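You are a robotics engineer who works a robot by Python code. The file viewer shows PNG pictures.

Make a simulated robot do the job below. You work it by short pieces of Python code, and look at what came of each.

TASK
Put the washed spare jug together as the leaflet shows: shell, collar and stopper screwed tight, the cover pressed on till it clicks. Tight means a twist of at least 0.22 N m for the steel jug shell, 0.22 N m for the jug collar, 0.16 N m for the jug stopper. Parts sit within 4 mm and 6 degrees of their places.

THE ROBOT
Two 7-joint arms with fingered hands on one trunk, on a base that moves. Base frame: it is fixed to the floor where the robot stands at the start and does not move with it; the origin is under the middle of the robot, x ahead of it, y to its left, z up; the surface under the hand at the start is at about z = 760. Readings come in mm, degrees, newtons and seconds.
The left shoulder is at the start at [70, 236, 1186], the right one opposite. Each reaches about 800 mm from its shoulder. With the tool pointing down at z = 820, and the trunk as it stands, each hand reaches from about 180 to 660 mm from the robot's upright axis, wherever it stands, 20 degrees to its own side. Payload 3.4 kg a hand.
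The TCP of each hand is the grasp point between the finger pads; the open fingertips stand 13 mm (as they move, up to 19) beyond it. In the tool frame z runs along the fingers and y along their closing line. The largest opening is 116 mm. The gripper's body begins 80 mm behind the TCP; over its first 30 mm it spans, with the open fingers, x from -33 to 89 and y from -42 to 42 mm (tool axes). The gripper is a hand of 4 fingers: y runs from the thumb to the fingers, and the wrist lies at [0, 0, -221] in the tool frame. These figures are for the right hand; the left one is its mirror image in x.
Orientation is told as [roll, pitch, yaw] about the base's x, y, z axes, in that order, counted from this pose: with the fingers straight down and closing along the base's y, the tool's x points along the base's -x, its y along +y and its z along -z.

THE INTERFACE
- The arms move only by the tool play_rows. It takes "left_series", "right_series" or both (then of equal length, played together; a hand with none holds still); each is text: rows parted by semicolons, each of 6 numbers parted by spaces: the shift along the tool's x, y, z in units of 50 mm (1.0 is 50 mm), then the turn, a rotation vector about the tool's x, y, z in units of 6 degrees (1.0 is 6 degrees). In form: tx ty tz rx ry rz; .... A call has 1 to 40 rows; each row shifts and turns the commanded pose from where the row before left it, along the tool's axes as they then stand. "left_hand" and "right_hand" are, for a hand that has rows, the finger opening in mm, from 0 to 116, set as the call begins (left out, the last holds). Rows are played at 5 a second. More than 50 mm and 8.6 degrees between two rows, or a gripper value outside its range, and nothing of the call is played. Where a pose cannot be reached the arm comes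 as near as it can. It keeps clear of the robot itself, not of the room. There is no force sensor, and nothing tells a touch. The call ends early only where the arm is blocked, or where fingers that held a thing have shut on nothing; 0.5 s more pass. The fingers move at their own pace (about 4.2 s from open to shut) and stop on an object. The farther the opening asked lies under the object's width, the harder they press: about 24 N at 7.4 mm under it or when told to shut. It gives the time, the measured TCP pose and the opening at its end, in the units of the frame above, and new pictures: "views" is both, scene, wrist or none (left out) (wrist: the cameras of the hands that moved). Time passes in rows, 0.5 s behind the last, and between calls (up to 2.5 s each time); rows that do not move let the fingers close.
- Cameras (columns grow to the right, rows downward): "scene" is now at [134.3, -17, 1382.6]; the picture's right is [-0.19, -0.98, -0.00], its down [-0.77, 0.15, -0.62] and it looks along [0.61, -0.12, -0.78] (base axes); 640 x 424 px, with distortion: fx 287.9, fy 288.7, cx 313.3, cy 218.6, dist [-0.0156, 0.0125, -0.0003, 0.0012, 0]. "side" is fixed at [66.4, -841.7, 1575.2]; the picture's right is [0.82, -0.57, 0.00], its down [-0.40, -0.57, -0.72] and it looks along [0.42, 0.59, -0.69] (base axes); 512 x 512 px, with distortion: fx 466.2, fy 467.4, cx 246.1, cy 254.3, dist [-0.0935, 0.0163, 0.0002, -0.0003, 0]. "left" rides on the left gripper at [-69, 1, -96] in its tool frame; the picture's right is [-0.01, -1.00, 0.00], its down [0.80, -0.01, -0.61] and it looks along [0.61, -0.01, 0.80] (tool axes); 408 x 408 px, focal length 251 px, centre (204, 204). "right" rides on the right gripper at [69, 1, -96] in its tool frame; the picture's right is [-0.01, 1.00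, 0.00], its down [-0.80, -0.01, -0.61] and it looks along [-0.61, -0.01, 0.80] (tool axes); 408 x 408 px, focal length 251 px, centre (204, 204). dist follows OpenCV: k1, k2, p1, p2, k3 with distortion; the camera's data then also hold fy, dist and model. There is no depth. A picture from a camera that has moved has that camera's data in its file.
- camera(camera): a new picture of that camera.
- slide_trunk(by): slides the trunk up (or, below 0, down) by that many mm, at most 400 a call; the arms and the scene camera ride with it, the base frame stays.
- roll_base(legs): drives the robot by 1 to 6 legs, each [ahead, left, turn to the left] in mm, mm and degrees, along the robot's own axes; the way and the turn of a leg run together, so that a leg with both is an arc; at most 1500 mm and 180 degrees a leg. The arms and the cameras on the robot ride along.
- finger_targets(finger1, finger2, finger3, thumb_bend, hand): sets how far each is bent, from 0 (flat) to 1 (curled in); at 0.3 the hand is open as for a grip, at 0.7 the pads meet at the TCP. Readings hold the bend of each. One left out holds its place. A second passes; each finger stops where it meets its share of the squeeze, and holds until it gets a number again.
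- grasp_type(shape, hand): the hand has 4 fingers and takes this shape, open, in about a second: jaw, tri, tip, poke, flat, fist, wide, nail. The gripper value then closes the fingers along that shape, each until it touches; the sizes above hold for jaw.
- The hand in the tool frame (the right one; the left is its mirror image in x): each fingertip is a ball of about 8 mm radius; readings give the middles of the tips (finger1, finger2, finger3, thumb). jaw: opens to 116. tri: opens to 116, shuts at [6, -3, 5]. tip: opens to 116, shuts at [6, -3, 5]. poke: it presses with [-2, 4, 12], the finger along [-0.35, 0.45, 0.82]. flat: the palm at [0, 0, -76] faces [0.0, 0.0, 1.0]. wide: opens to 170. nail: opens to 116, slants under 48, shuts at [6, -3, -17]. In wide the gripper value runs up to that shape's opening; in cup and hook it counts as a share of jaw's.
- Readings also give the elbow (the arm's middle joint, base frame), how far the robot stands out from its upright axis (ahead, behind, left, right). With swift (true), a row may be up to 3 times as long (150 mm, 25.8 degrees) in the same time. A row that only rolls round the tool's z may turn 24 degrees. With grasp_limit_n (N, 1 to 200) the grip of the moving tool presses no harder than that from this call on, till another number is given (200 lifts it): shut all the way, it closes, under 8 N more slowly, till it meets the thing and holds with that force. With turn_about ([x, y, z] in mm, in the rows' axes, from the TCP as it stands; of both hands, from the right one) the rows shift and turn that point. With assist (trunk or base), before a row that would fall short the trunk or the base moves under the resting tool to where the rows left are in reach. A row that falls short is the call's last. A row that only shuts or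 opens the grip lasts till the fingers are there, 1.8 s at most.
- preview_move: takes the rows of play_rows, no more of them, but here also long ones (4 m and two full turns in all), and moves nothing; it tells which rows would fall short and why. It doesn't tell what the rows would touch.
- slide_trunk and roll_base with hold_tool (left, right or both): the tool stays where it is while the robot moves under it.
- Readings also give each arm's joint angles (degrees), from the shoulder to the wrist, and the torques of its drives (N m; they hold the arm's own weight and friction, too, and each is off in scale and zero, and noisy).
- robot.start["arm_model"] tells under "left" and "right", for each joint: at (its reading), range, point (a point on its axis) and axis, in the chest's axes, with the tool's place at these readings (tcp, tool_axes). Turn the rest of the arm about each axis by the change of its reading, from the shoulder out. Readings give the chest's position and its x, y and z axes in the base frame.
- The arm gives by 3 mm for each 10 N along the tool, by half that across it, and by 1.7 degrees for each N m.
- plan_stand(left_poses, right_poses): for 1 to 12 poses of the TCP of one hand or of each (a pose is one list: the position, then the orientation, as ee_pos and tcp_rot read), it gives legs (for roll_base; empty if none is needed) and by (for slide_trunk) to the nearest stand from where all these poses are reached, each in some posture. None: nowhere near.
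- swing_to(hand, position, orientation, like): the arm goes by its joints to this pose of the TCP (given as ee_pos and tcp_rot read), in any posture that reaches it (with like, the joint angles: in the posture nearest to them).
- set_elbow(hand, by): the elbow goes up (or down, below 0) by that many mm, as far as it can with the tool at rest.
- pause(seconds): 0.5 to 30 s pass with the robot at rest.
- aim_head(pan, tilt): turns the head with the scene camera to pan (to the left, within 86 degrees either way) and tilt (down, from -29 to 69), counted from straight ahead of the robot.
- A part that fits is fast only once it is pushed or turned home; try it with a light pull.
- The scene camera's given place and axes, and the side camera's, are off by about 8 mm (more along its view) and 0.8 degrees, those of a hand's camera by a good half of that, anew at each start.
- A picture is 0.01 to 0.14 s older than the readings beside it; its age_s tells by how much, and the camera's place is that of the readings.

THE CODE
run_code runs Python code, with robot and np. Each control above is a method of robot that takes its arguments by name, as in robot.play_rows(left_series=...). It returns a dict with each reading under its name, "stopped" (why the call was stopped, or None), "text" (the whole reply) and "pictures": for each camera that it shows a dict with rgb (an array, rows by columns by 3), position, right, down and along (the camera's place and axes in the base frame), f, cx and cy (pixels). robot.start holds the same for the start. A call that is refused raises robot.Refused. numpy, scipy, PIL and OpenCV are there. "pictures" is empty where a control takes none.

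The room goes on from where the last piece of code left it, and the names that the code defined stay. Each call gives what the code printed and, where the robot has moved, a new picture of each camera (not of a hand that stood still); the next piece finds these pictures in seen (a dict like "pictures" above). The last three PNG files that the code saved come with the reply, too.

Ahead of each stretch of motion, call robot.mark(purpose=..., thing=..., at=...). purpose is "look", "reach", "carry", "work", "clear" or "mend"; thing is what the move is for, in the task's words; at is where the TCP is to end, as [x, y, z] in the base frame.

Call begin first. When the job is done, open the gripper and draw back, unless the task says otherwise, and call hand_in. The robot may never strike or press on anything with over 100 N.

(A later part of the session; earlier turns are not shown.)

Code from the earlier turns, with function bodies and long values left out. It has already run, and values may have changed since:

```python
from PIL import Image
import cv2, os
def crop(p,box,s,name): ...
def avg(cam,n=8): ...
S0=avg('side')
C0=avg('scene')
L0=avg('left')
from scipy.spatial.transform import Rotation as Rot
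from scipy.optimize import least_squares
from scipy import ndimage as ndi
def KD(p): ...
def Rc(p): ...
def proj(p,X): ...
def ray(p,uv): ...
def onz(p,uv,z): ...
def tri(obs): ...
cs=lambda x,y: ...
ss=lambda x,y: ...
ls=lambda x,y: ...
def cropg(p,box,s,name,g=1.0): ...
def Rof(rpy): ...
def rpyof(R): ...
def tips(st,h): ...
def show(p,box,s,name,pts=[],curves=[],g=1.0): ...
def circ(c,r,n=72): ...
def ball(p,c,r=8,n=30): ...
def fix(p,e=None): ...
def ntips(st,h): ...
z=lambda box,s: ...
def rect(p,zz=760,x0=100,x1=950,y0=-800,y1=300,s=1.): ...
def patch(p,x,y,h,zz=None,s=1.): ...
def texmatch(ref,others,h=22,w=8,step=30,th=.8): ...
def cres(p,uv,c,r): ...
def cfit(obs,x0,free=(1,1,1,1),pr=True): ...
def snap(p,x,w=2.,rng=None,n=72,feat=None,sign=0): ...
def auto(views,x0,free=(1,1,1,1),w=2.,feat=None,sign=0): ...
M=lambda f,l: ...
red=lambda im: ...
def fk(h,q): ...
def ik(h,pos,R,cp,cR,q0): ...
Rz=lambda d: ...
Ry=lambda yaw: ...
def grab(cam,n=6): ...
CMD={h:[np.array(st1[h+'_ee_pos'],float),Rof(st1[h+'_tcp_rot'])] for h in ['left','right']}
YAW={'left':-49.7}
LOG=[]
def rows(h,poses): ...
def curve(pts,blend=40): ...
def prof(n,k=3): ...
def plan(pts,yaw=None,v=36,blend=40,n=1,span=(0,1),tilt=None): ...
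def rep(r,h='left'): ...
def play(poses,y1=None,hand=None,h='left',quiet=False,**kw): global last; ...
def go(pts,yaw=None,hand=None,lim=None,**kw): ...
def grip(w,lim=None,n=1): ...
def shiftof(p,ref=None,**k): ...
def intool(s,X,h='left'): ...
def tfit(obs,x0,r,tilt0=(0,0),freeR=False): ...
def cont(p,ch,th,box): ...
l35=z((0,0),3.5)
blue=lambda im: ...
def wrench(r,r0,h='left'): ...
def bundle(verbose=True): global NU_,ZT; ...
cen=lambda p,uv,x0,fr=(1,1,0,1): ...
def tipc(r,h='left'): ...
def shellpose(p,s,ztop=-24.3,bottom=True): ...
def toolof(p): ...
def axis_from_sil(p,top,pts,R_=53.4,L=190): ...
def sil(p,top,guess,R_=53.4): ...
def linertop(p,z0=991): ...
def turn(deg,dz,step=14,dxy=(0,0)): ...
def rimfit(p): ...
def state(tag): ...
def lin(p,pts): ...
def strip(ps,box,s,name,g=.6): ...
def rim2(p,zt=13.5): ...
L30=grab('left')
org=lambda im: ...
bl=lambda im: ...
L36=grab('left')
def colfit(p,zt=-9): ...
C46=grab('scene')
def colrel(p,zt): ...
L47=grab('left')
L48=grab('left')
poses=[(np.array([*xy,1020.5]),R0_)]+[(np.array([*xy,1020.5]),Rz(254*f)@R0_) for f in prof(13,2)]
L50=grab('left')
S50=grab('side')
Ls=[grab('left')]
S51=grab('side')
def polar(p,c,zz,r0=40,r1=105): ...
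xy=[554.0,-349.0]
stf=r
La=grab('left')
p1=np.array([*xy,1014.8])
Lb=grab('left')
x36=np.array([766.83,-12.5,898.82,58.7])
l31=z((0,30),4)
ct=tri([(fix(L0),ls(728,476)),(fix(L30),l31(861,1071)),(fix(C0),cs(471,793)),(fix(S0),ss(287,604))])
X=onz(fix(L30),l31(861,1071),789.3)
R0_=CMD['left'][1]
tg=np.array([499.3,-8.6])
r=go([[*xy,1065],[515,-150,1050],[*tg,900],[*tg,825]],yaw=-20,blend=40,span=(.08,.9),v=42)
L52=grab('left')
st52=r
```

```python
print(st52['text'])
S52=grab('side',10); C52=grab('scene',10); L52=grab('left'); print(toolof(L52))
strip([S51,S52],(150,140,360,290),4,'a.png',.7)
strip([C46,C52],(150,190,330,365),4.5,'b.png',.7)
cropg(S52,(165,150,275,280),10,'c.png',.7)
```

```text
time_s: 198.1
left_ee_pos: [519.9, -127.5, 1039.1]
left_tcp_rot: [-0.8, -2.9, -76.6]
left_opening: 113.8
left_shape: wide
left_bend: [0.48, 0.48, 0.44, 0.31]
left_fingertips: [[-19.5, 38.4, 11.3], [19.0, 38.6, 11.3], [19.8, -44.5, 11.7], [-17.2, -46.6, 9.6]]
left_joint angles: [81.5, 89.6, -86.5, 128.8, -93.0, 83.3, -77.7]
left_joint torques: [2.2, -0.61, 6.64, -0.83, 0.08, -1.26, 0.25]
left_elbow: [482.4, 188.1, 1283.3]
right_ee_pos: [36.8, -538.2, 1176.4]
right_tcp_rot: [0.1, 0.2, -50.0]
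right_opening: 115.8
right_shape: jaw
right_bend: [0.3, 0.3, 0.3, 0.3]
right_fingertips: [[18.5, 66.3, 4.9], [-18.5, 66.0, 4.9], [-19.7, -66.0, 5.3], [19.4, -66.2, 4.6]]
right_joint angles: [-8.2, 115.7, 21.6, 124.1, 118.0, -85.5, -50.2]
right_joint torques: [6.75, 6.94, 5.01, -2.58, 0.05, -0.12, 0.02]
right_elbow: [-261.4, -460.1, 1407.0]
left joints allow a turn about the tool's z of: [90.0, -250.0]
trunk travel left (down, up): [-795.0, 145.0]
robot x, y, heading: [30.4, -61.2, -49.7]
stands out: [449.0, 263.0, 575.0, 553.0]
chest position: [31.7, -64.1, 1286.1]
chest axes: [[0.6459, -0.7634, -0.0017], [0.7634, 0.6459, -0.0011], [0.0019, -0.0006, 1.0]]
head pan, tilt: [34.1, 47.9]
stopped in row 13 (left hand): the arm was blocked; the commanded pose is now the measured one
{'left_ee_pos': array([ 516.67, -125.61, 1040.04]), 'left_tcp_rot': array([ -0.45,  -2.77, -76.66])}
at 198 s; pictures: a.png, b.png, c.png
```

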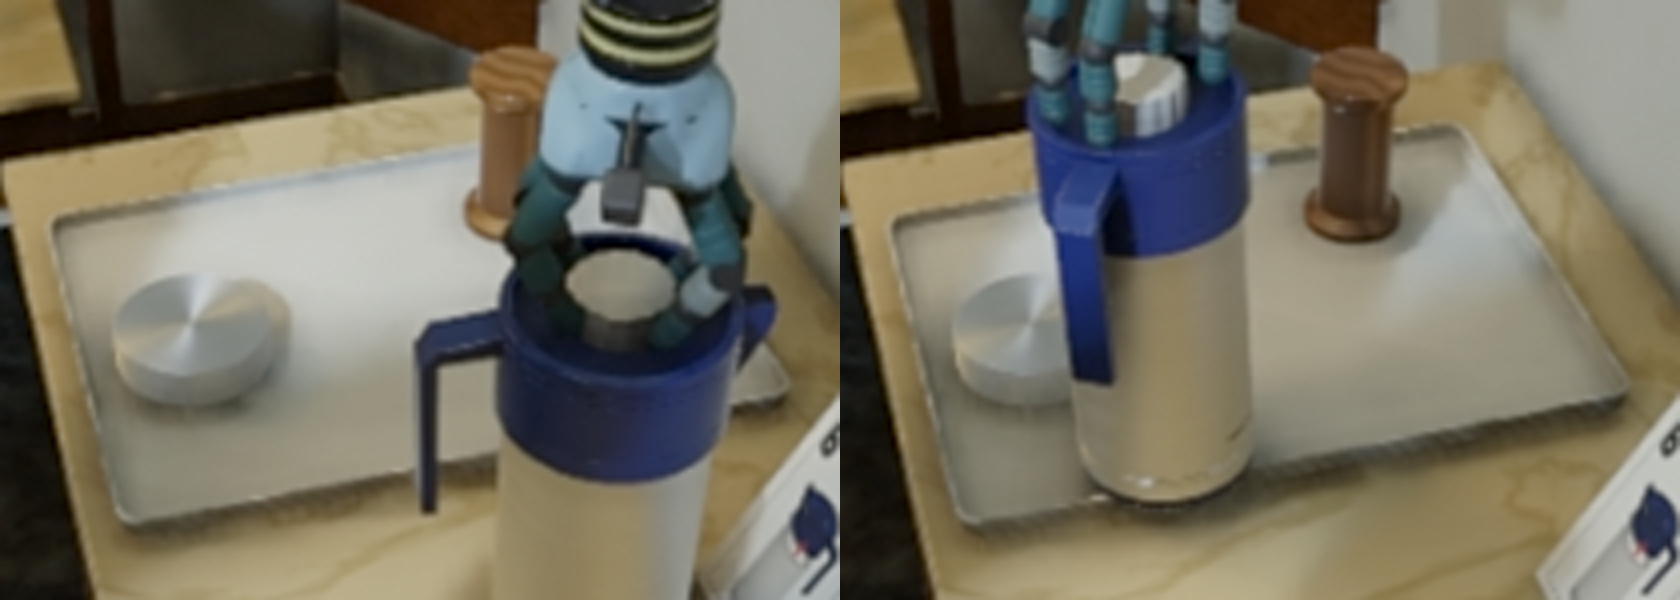

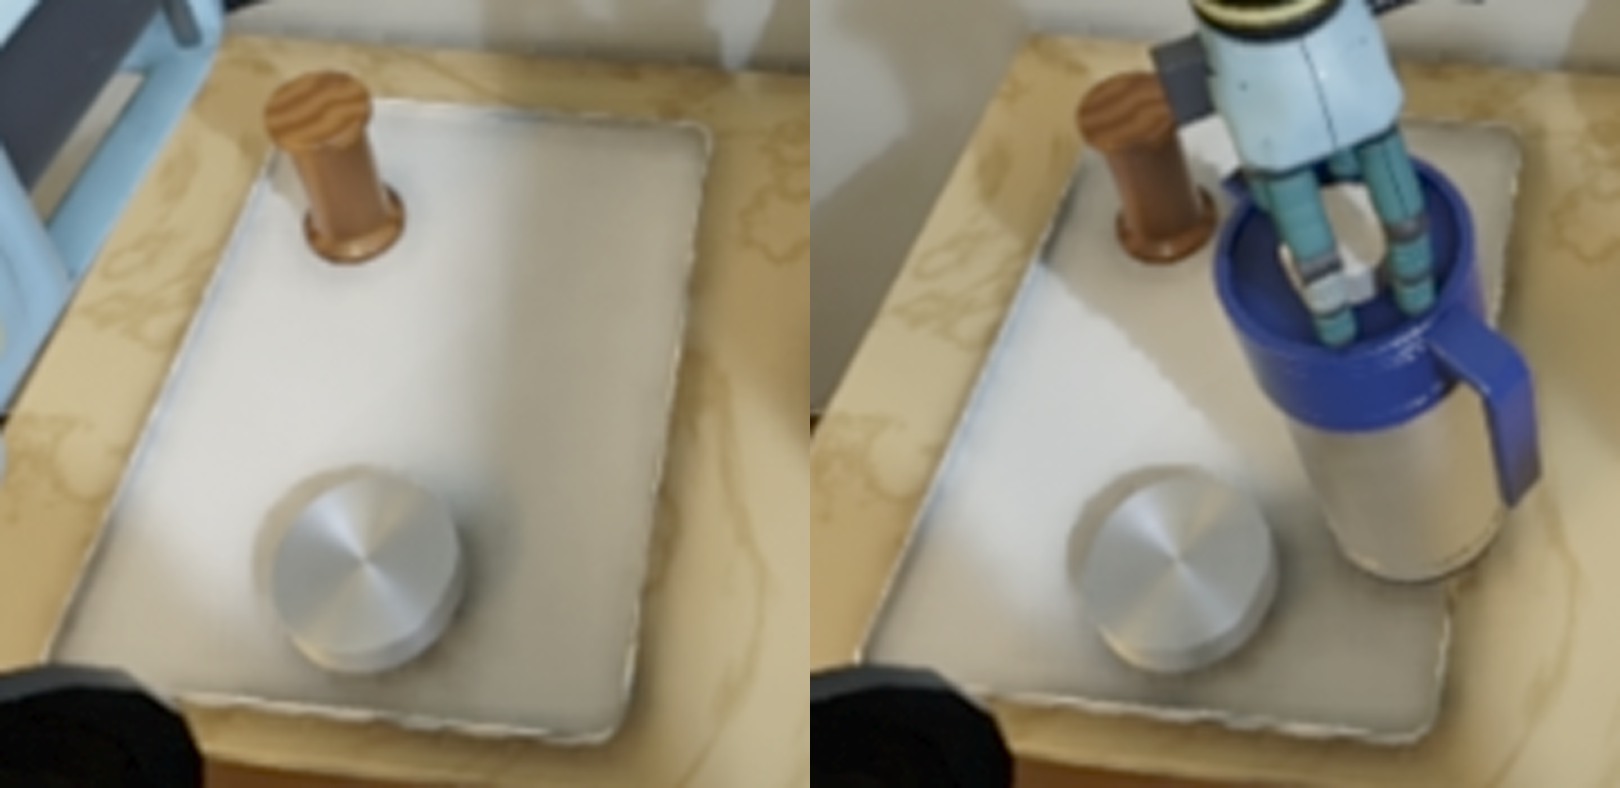

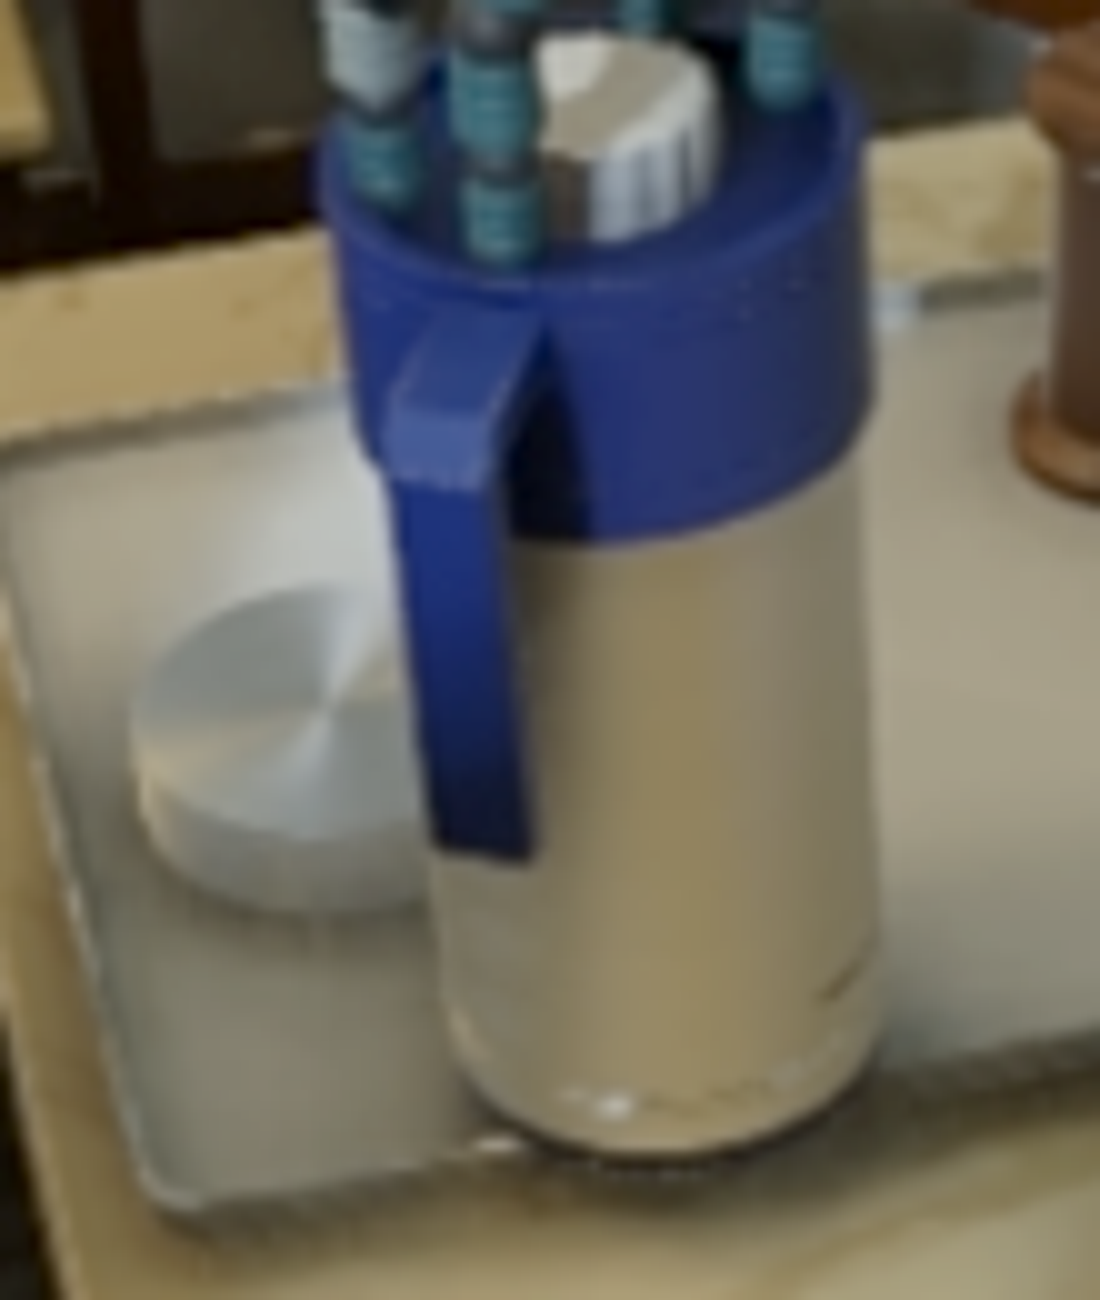

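```python
S53=grab('side',6); C53=grab('scene',6); L53=grab('left',6)
from PIL import Image
for p,n in [(S53,'s'),(C53,'c'),(L53,'l')]:
    im=Image.fromarray(np.clip(p['rgb'],0,255).astype(np.uint8)); im=im.resize((im.width*2,im.height*2),Image.LANCZOS); im.save(n+'.png')
```

```text
at 198 s; pictures: s.png, c.png, l.png
```

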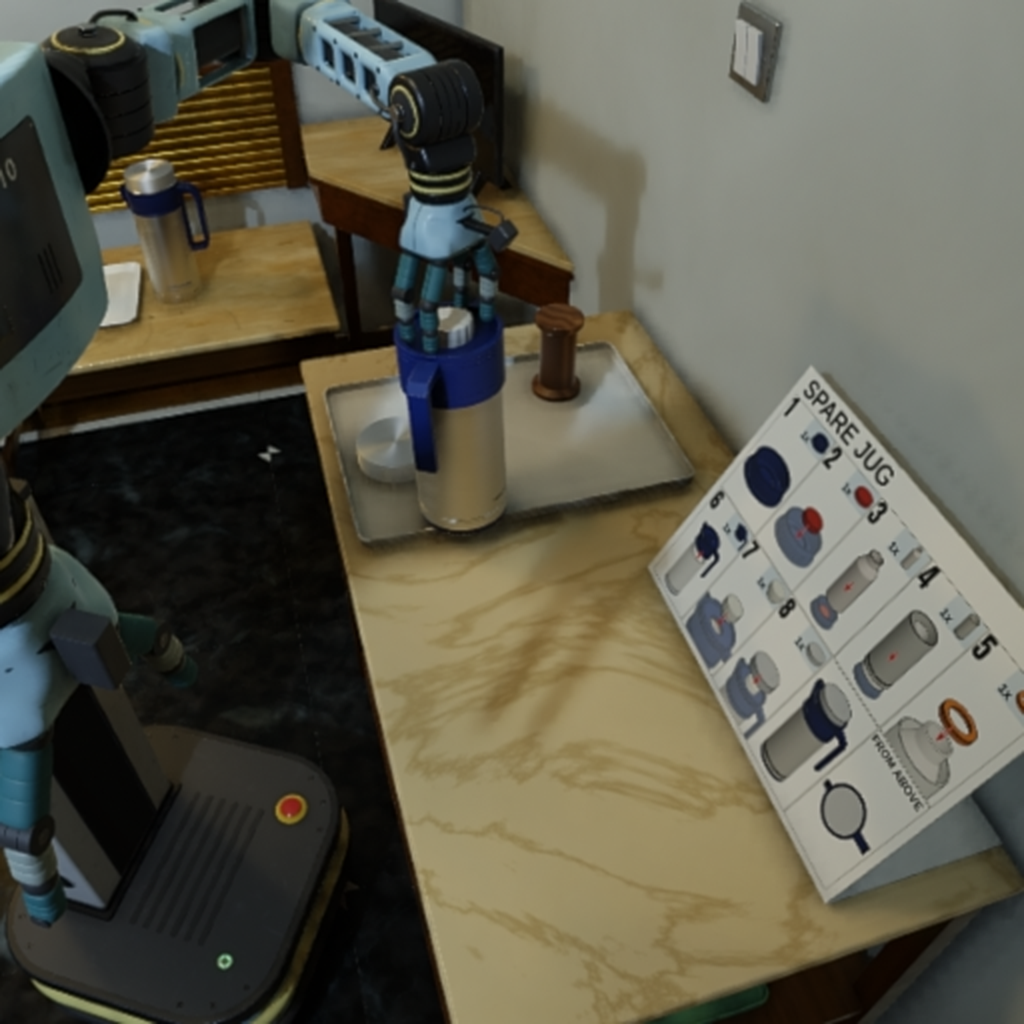

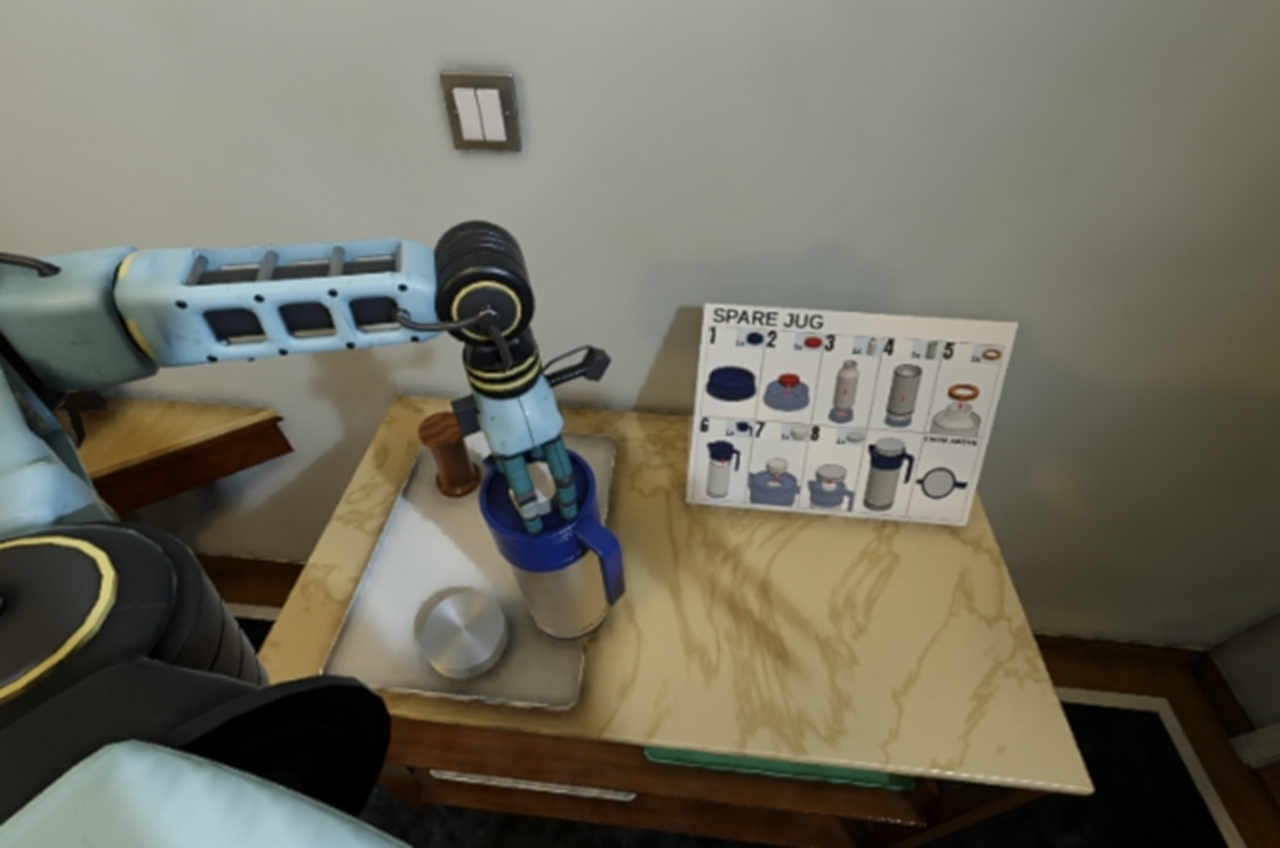

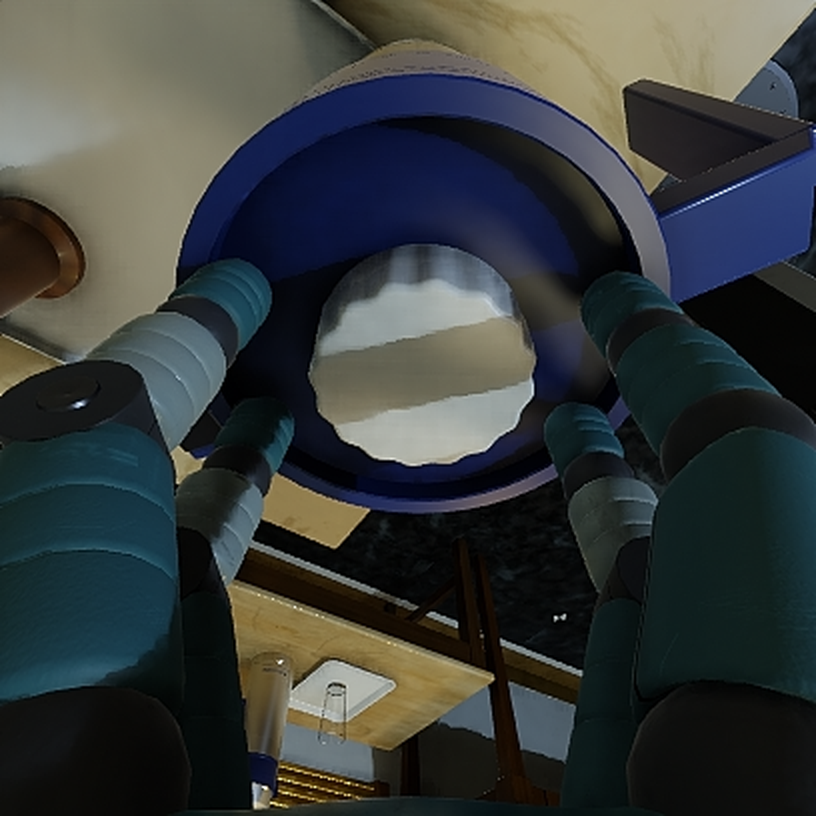

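```python
cropg(S53,(170,130,290,290),6,'s.png',.7); cropg(C53,(220,210,340,340),7,'c.png',.7)
print(last['text'])
for c,R,r in LOG[-5:]: print(c, rpyof(R), r['left_ee_pos'], r['left_tcp_rot'], r['left_opening'], r['left_fingertips'], r['left_joint torques'])
```

```text
time_s: 198.1
left_ee_pos: [519.9, -127.5, 1039.1]
left_tcp_rot: [-0.8, -2.9, -76.6]
left_opening: 113.8
left_shape: wide
left_bend: [0.48, 0.48, 0.44, 0.31]
left_fingertips: [[-19.5, 38.4, 11.3], [19.0, 38.6, 11.3], [19.8, -44.5, 11.7], [-17.2, -46.6, 9.6]]
left_joint angles: [81.5, 89.6, -86.5, 128.8, -93.0, 83.3, -77.7]
left_joint torques: [2.2, -0.61, 6.64, -0.83, 0.08, -1.26, 0.25]
left_elbow: [482.4, 188.1, 1283.3]
right_ee_pos: [36.8, -538.2, 1176.4]
right_tcp_rot: [0.1, 0.2, -50.0]
right_opening: 115.8
right_shape: jaw
right_bend: [0.3, 0.3, 0.3, 0.3]
right_fingertips: [[18.5, 66.3, 4.9], [-18.5, 66.0, 4.9], [-19.7, -66.0, 5.3], [19.4, -66.2, 4.6]]
right_joint angles: [-8.2, 115.7, 21.6, 124.1, 118.0, -85.5, -50.2]
right_joint torques: [6.75, 6.94, 5.01, -2.58, 0.05, -0.12, 0.02]
right_elbow: [-261.4, -460.1, 1407.0]
left joints allow a turn about the tool's z of: [90.0, -250.0]
trunk travel left (down, up): [-795.0, 145.0]
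robot x, y, heading: [30.4, -61.2, -49.7]
stands out: [449.0, 263.0, 575.0, 553.0]
chest position: [31.7, -64.1, 1286.1]
chest axes: [[0.6459, -0.7634, -0.0017], [0.7634, 0.6459, -0.0011], [0.0019, -0.0006, 1.0]]
head pan, tilt: [34.1, 47.9]
stopped in row 13 (left hand): the arm was blocked; the commanded pose is now the measured one
[ 554.  -349.  1020.3] [   0.   -0. -138.] [554.8, -347.7, 1018.4] [0.2, -0.1, -138.0] 46.6 [[-18.7, 31.3, 4.4], [19.0, 31.7, 4.5], [19.1, -31.7, 4.8], [-18.9, -30.6, 5.0]] [8.13, -0.92, 8.76, -0.67, 0.16, 0.15, 0.23]
[ 554.  -349.  1020.3] [   0.   -0. -138.] [554.8, -348.1, 1018.0] [0.2, -0.1, -138.1] 33.0 [[-18.8, 24.3, 4.6], [18.6, 23.4, 3.7], [18.9, -23.4, 3.9], [-19.6, -22.4, 3.7]] [8.25, -0.27, 9.47, -0.76, 0.26, 0.08, 0.24]
[ 554.  -349.  1014.8] [   0.   -0. -146.] [554.5, -346.7, 1016.5] [0.4, 0.0, -145.4] 33.0 [[-18.8, 24.3, 4.6], [18.4, 23.3, 2.9], [18.9, -23.4, 3.9], [-20.1, -22.2, 3.4]] [4.46, -0.8, 4.66, -0.5, 0.32, 0.16, -0.16]
[ 554. -349. 1021.] [   0.   -0. -146.] [554.6, -348.5, 1022.6] [0.3, -0.3, -146.0] 99.2 [[-19.5, 39.8, 9.2], [19.0, 38.7, 9.1], [18.9, -43.7, 8.3], [-17.5, -45.3, 8.1]] [4.91, -0.85, 4.06, -1.36, 0.49, 0.97, 0.11]
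[499.3  -8.6 825. ] [ -0.  -0. -20.] [519.9, -127.5, 1039.1] [-0.8, -2.9, -76.6] 113.8 [[-19.5, 38.4, 11.3], [19.0, 38.6, 11.3], [19.8, -44.5, 11.7], [-17.2, -46.6, 9.6]] [2.2, -0.61, 6.64, -0.83, 0.08, -1.26, 0.25]
at 198 s; pictures: s.png, c.png
```

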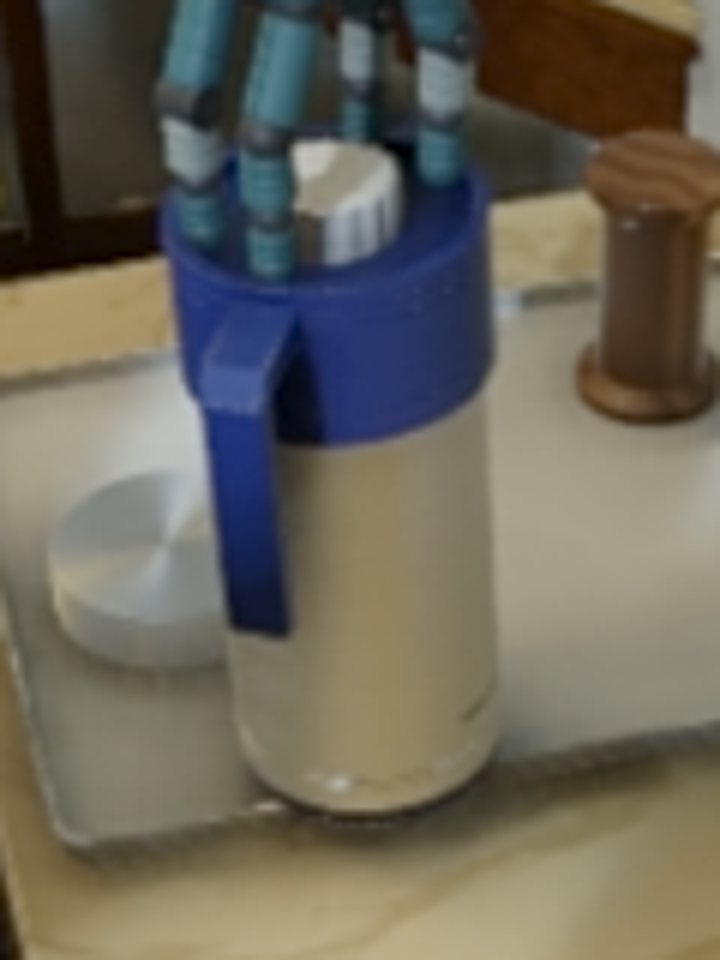

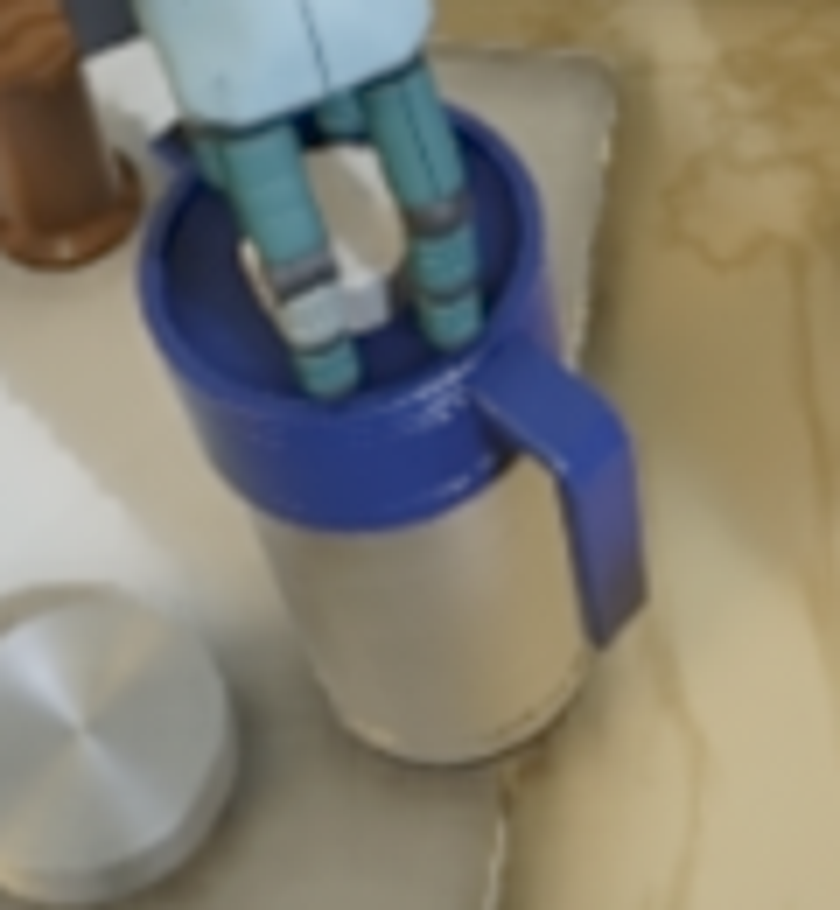

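```python
names=[k for k,v in globals().items() if isinstance(v,dict) and 'rgb' in v]
print(names[-30:])
for k in names[-16:]:
    if globals()[k].get('name')=='left': print(k,toolof(globals()[k]))
strip([S50,S51],(220,170,340,350),5,'s.png',.7) if 'S51' in globals() and 'S50' in globals() else None
strip([C50,C51],(310,210,430,350),5,'c.png',.7) if 'C51' in globals() and 'C50' in globals() else None
```

```text
['C39', 'S39', 'L40', 'L41', 'S41', 'L42', 'L43', 'L44', 'S44', 'C44', 'L45', 'L46', 'S46', 'C46', 'L47', 'L48', 'S48', 'L49', 'L50a', 'L50', 'S50', 'S51', 'La', 'Lb', 'L52', 'S52', 'C52', 'S53', 'C53', 'L53']
L47 {'left_ee_pos': array([ 555.37, -347.88, 1018.87]), 'left_tcp_rot': array([  0.41,  -0.03, 164.7 ])}
L48 {'left_ee_pos': array([ 553.3 , -346.79, 1016.03]), 'left_tcp_rot': array([  -0.05,   -0.06, -163.46])}
L49 {'left_ee_pos': array([ 553.6 , -346.79, 1019.57]), 'left_tcp_rot': array([ 0.07, -0.19, 89.8 ])}
L50a {'left_ee_pos': array([ 553.98, -348.4 , 1019.01]), 'left_tcp_rot': array([ 0.2 , -0.24, 89.71])}
L50 {'left_ee_pos': array([ 553.81, -347.31, 1019.91]), 'left_tcp_rot': array([ 0.21,  0.01, 81.04])}
La {'left_ee_pos': array([ 554.26, -346.45, 1018.87]), 'left_tcp_rot': array([   0.36,   -0.02, -138.12])}
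Lb {'left_ee_pos': array([ 553.59, -347.51, 1017.12]), 'left_tcp_rot': array([   0.43,   -0.15, -145.18])}
L52 {'left_ee_pos': array([ 516.67, -125.61, 1040.04]), 'left_tcp_rot': array([ -0.45,  -2.77, -76.66])}
L53 {'left_ee_pos': array([ 516.67, -125.61, 1040.04]), 'left_tcp_rot': array([ -0.45,  -2.77, -76.66])}
at 198 s; pictures: s.png
```

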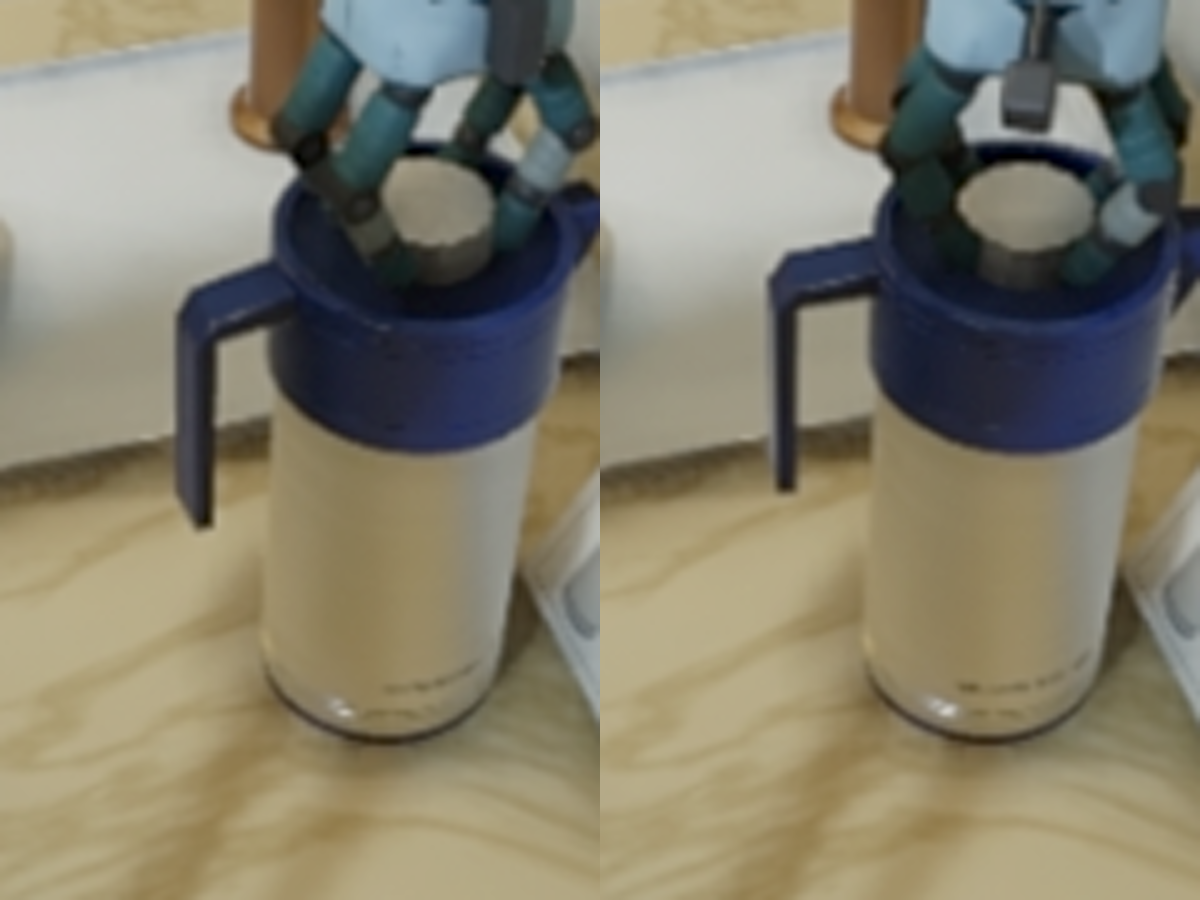

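```python
lum=lambda im: im.mean(2)
c0=np.array([554.5,-347.5])
azS=np.degrees(np.arctan2(*(S51['position'][:2]-c0)[::-1])); azC=np.degrees(np.arctan2(*(C46['position'][:2]-c0)[::-1])); print(azS,azC)
for p,az in [(S51,azS),(S50,azS),(C46,azC)]:
    xb=auto([(p,[(az-65,az+65)])],[*c0,766,56.5],(1,1,0,1),3,lum,-1)
    xb=auto([(p,[(az-65,az+65)])],[*c0,766,56.5],(0,0,1,1),3,lum,-1)
    xc=auto([(p,[(az-55,az+60)])],[*c0,955,58.7],(0,0,1,0),4,bl,-1)
show(fix(S51),(220,170,340,350),6,'s.png',curves=[circ([*c0,766],56.5),circ([*c0,955],58.7),circ([*c0,1009],58.7)],g=.7)
```

```text
-134.64420262396044 151.8327262258324
[ 554.36 -348.6   766.     53.03] rms 0.04 n 26
[ 554.5  -347.5   765.59   53.47] rms 0.17 n 26
[ 554.5 -347.5  946.    58.7] rms 0.16 n 22
[ 553.66 -348.28  766.     52.86] rms 0.06 n 26
[ 554.5  -347.5   764.87   53.1 ] rms 0.05 n 26
[ 554.5  -347.5   945.91   58.7 ] rms 0.16 n 23
[ 555.52 -350.08  766.     53.3 ] rms 0.11 n 25
[ 554.5  -347.5   766.77   51.81] rms 0.45 n 25
[ 554.5  -347.5   948.34   58.7 ] rms 0.27 n 18
at 198 s; pictures: s.png
```

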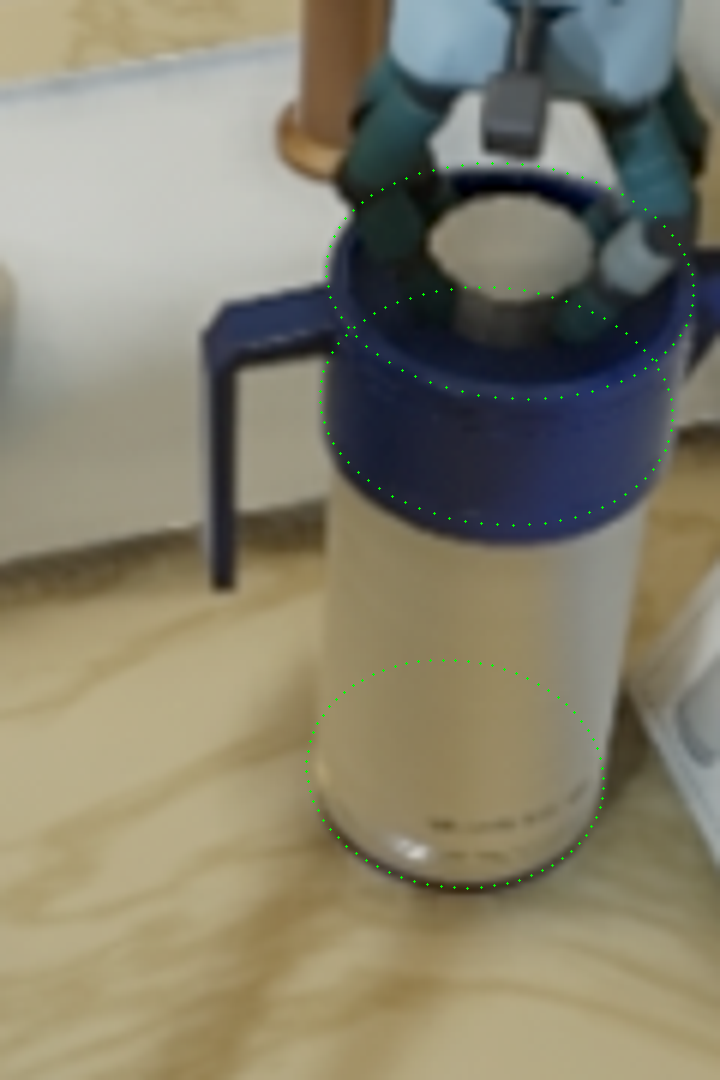

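```python
def jR(v): return Rot.from_rotvec(np.radians([v[3],v[4],0])).as_matrix()
def jc(v,h,R,t): 
    t=np.radians(np.array(t,float)); return v[:3]+np.c_[R*np.cos(t),R*np.sin(t),0*t+h]@jR(v).T
def jsnap(p,v,h,R,t,w,feat,sign):
    q=fix(p); P0=proj(q,jc(v,h,R,t)); P1=proj(q,jc(v,h,R+.1,t)); tt=proj(q,jc(v,h,R,np.array(t)+.1))-P0
    N=np.c_[tt[:,1],-tt[:,0]]; N/=np.linalg.norm(N,axis=1)[:,None]; N*=np.sign(((P1-P0)*N).sum(1))[:,None]
    im=feat(p['rgb'].astype(np.float32)); s=np.arange(-w-.5,w+.51,.1); U=P0[:,None]+N[:,None]*s[None,:,None]
    a=ndi.map_coordinates(im,[U[...,1],U[...,0]],order=3,mode='nearest'); g=sign*(a[:,10:]-a[:,:-10]); k=g.argmax(1)
    ok=(k>0)&(k<g.shape[1]-1)&(g.max(1)>.3*np.median(g.max(1)))
    return np.array(t)[ok],(P0+N*s[5:-5][k][:,None])[ok],N[ok]
def jfit(items,v0,ws=(6,4,2.5,2),free=(1,1,1,1,1)):
    v=np.array(v0,float); fr=np.array(free,bool)
    for w in ws:
        ob=[(fix(p),h,R,*jsnap(p,v,h,R,t,w*(2 if p['name']=='left' else 1),ft,sg),(.3 if p['name']=='left' else 1)) for p,h,R,t,ft,sg in items]
        def f(u,sep=False):
            x=v.copy(); x[fr]=u; o=[wt*((proj(q,jc(x,h,R,t))-U)*N).sum(1) for q,h,R,t,U,N,wt in ob if len(t)]
            return o if sep else np.concatenate(o)
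        s=least_squares(f,v[fr],loss='soft_l1',f_scale=.3); v[fr]=s.x
    print('jug top',v,'foot',v[:3]-250*jR(v)[:,2],[(len(e),np.median(e).round(2),e.std().round(2)) for e in f(s.x,True)]); return v
def jitems(S=None,C=None,c=None):
    it=[]
    for p in (S,C):
        if p is None: continue
        az=np.degrees(np.arctan2(*(p['position'][:2]-np.array(c[:2]))[::-1]))
        it+=[(p,-243,53.1,np.arange(az-60,az+60,4),lum,-1),(p,-63,58.7,np.arange(az-55,az+56,4),bl,-1),(p,0,58.7,np.r_[np.arange(az+90,az+150,4),np.arange(az-150,az-89,4)],bl,-1)]
    return it
it=jitems(S53,C53,(520,-130))
v1=jfit(it,[518,-124,1020,-4,-3])
yw=-76.6
itL=[(L53,0,58.7,yw+np.r_[np.arange(-60,50,3),np.arange(150,215,3)],bl,-1)]
v2=jfit(it+itL,v1); v3=jfit(itL,v2)
T=np.arange(0,360,5)
cur=lambda v:[jc(v,0,58.7,T),jc(v,-63,58.7,T),jc(v,-243,53.1,T)]
show(fix(S53),(170,130,290,290),6,'s.png',curves=cur(v2),g=.7); show(fix(C53),(220,210,340,340),7,'c.png',curves=cur(v2),g=.7)
show(fix(L53),(60,0,360,280),3.3,'l.png',curves=cur(v2)+[jc(v2,0,52,T),jc(v2,12,25.5,T)],g=.5)
sL=toolof(L53); print(intool(sL,v2[:3]),intool(sL,v3[:3]))
```

```text
jug top [ 514.33 -129.26 1024.27   -4.15   -0.13] foot [ 514.89 -147.36  774.93] [(30, np.float64(-0.07), np.float64(0.09)), (20, np.float64(-0.07), np.float64(0.26)), (24, np.float64(-0.12), np.float64(0.55)), (29, np.float64(0.01), np.float64(0.13)), (25, np.float64(0.11), np.float64(0.18)), (25, np.float64(0.1), np.float64(0.22))]
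jug top [ 513.77 -128.08 1024.25   -4.53   -0.29] foot [ 515.05 -147.81  775.03] [(30, np.float64(-0.09), np.float64(0.08)), (19, np.float64(-0.37), np.float64(0.14)), (24, np.float64(-0.12), np.float64(0.58)), (28, np.float64(-0.05), np.float64(0.16)), (25, np.float64(0.38), np.float64(0.27)), (27, np.float64(-0.16), np.float64(0.59)), (46, np.float64(0.1), np.float64(0.23))]
jug top [ 513.22 -128.08 1023.95   -4.48   -4.49] foot [ 532.77 -147.59  775.48] [(52, np.float64(0.0), np.float64(0.3))]
[-0.97 -3.27 15.88] [-0.83 -3.79 16.18]
at 198 s; pictures: s.png, c.png, l.png
```

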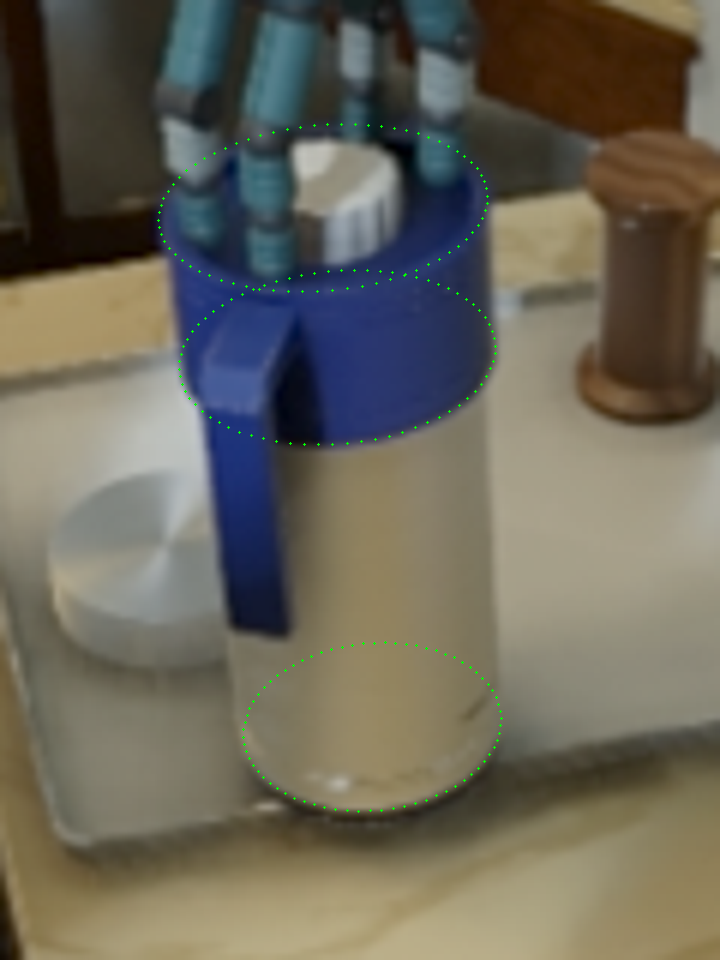

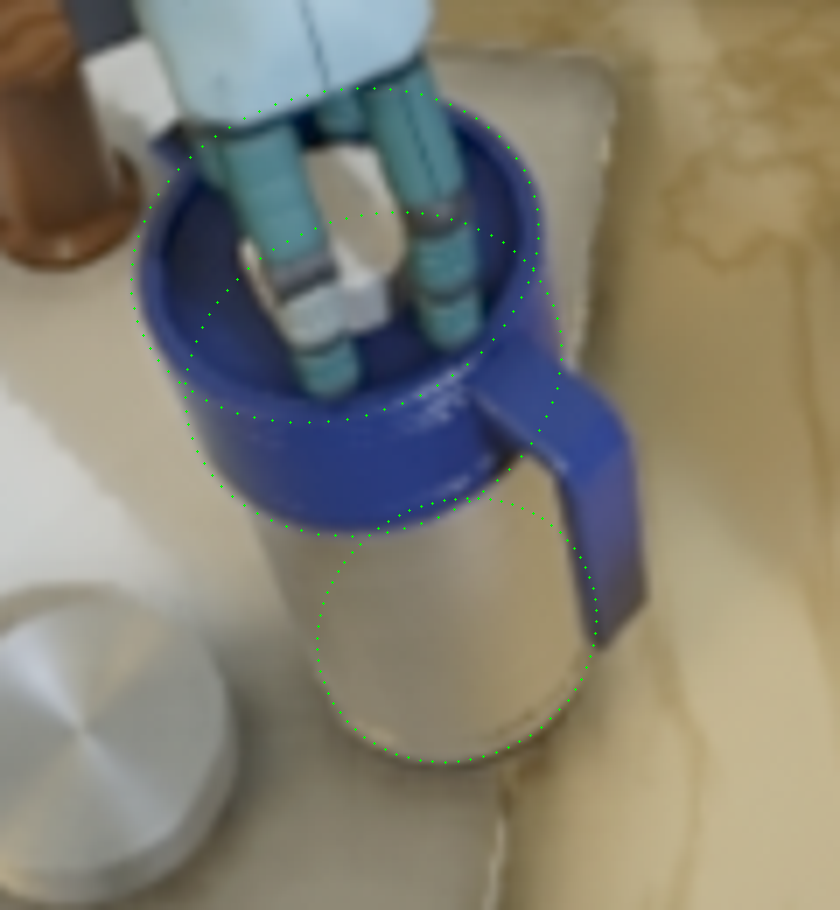

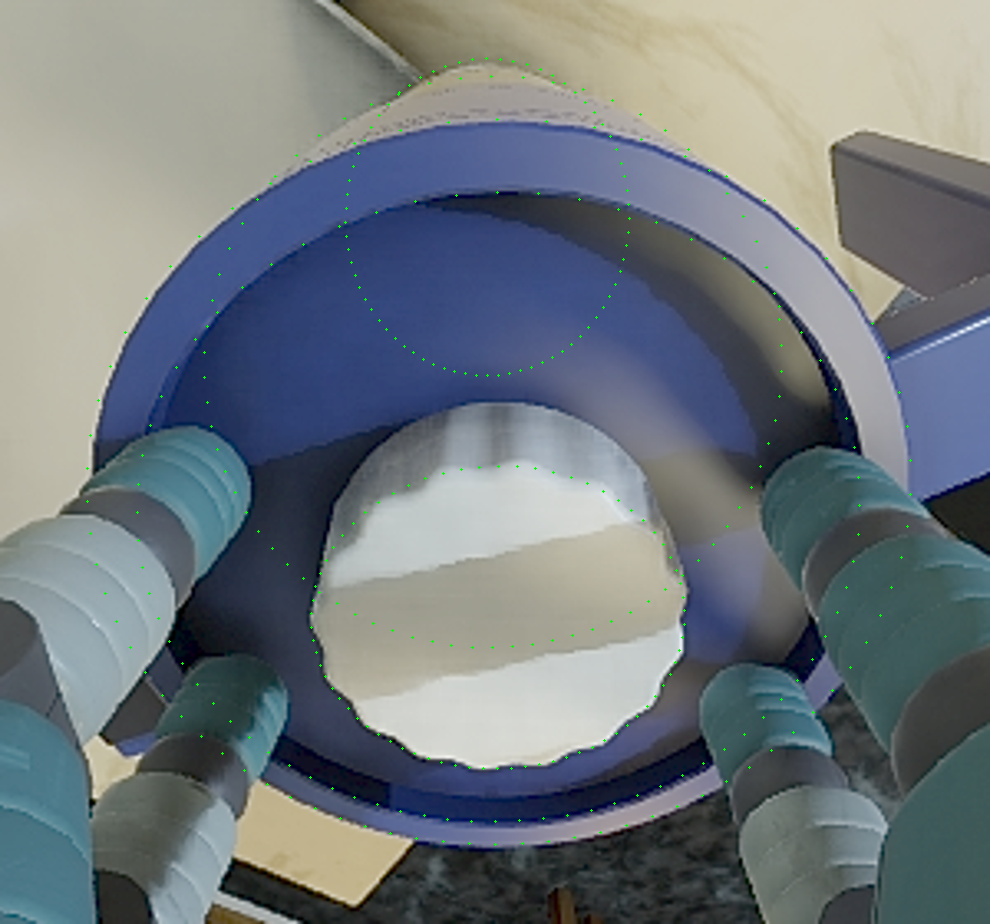

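```python
r=robot.camera(camera='left'); print(r['text'][:1500])
print(robot.preview_move(left_series='0 0 0 0 0 0')['text'])
print(robot.preview_move(left_series='0 0 -30 0 0 0')['text'])
for c,R,r in LOG:
    if np.linalg.norm(np.array(r['left_ee_pos'][:2])-[517,-126])<160: print(r['time_s'],r['left_ee_pos'],r['left_joint angles'],r['left_joint torques'],r['left_opening'])
```

```text
taken
every row is in reach
left fingertips at the last pose, as now bent (base frame): [[559.0, -139.0, 1028.0], [551.0, -102.0, 1025.0], [470.0, -121.0, 1026.0], [477.0, -156.0, 1028.0]]
left hand would fall short: row 1 (row 1: joint 2, 6 at its end (1 is at the shoulder); short by 1070.0 mm and 0.0 degrees; no clear posture reaches the last pose from here; with assist the robot looks for a place from which the rows are in reach)
left fingertips at the last pose, as now bent (base frame): [[545.0, -61.0, 2525.0], [537.0, -24.0, 2522.0], [456.0, -43.0, 2524.0], [463.0, -78.0, 2526.0]]
8.5 [458.4, -101.2, 833.6] [54.9, 87.9, -83.9, 135.2, -112.1, 70.6, 80.5] [2.25, 2.72, 6.79, 0.24, 0.08, 0.07, 0.17] 55.1
10.3 [458.8, -99.5, 780.0] [49.3, 82.4, -87.5, 128.0, -119.4, 64.3, 81.9] [2.14, 2.94, 6.72, 0.26, 0.18, -0.03, 0.18] 55.1
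12.0 [458.8, -99.7, 779.8] [49.3, 82.3, -87.5, 128.0, -119.5, 64.3, 81.9] [2.24, 2.45, 6.61, 0.76, 0.05, 0.15, 0.23] 28.6
12.9 [458.9, -101.5, 792.8] [50.2, 83.7, -86.4, 129.9, -118.0, 65.8, 81.7] [2.71, 2.57, 7.2, 1.03, 0.17, 0.19, 0.2] 28.6
40.8 [628.3, -113.8, 986.2] [73.5, 83.1, -68.3, 104.4, -90.8, 95.7, 145.6] [4.19, 0.79, 9.35, -1.57, 0.07, 0.18, 0.23] 115.3
42.1 [626.9, -112.3, 932.1] [67.7, 83.3, -71.6, 104.2, -93.3, 86.9, 145.3] [3.44, 1.91, 8.24, -0.7, 0.31, -0.44, 0.22] 115.3
43.6 [627.1, -112.5, 932.0] [67.7, 83.4, -71.6, 104.3, -93.3, 86.7, 145.2] [3.43, 1.52, 8.33, -0.8, 0.34, -0.08, 0.2] 105.4
44.6 [627.6, -113.7, 954.0] [69.6, 83.4, -69.5, 104.6, -92.1, 90.5, 145.4] [4.66, 1.18, 10.24, -1.55, 0.16, 0.16, 0.15] 105.4
198.1 [519.9, -127.5, 1039.1] [81.5, 89.6, -86.5, 128.8, -93.0, 83.3, -77.7] [2.2, -0.61, 6.64, -0.83, 0.08, -1.26, 0.25] 113.8
at 198 s; pictures: scene, side
```

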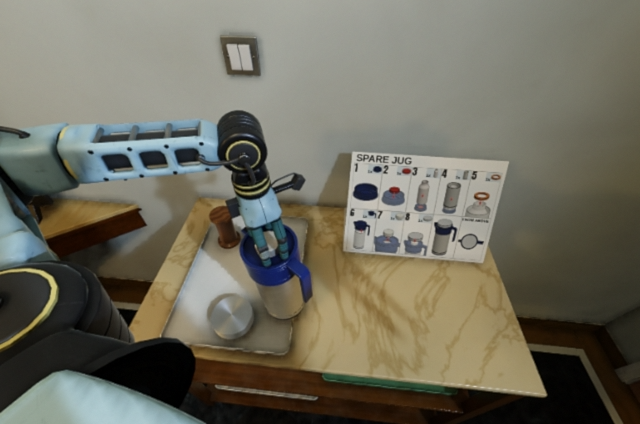

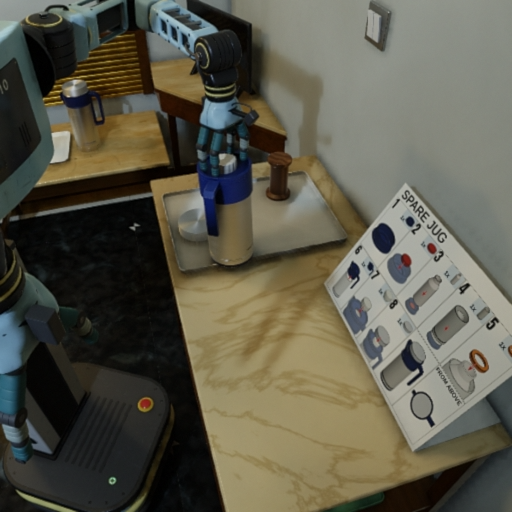

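```python
import re, json
def pvt(s):
    t=robot.preview_move(left_series=s)['text']; return np.array(json.loads(re.search(r'base frame\): (\[\[.*\]\])',t).group(1)))
ax=[(pvt(' '.join(['%g'%(60*(k==i)) for k in range(6)]))-pvt(' '.join(['%g'%(-60*(k==i)) for k in range(6)]))).mean(0)/6000 for i in range(3)]
U_,_,V_=np.linalg.svd(np.array(ax).T); Rcmd=U_@V_; print(rpyof(Rcmd))
tips=np.array(last['left_fingertips'])
ps=[]
for k in range(8):
    d=np.random.uniform(-.2,.2,3); ps.append((pvt('%f %f %f 0 0 0'%tuple(d))-(tips+d*50)@Rcmd.T).mean(0))
pcmd=np.mean(ps,0); print(pcmd,np.std(ps,0))
CMD['left']=[pcmd,Rcmd]; YAW['left']=float(rpyof(Rcmd)[2])
Rt=Rof(sL['left_tcp_rot']); foot_t=(jc(v2,-250,53,T)-sL['left_ee_pos'])@Rt; top_t=intool(sL,v2[:3])
end=np.array([556,-346,1009])-Ry(YAW['left'])@top_t; print('end',end)
poses,y1=plan([[519,-130,1052],[538,-243,1051],[547,-288,1031],[end[0],end[1],1030],[end[0],end[1],1024.5]],None,v=22,blend=8,span=(.04,.3))
nrm=np.array([.329,.944])
for p,R in poses:
    F=p+foot_t@R.T; d=(F[:,:2]-[381,-124])@nrm; print(p,rpyof(R),'foot',F.mean(0),'zmin %.1f'%F[:,2].min(),'d %.0f..%.0f'%(d.min(),d.max()))
print(robot.preview_move(left_series=rows('left',poses)[0])['text'])
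```

```text
Traceback (most recent call last):
  File "code89", line 4, in <module>
    ax=[(pvt(' '.join(['%g'%(60*(k==i)) for k in range(6)]))-pvt(' '.join(['%g'%(-60*(k==i)) for k in range(6)]))).mean(0)/6000 for i in range(3)]
         ~~~^^^^^^^^^^^^^^^^^^^^^^^^^^^^^^^^^^^^^^^^^^^^^^^^
  File "code89", line 3, in pvt
    t=robot.preview_move(left_series=s)['text']; return np.array(json.loads(re.search(r'base frame\): (\[\[.*\]\])',t).group(1)))
      ~~~~~~~~~~~~~~~~~~^^^^^^^^^^^^^^^
Refused: 60.0 is not a number from -30 to 30
at 198 s; pictures: none, as the robot has not moved
```

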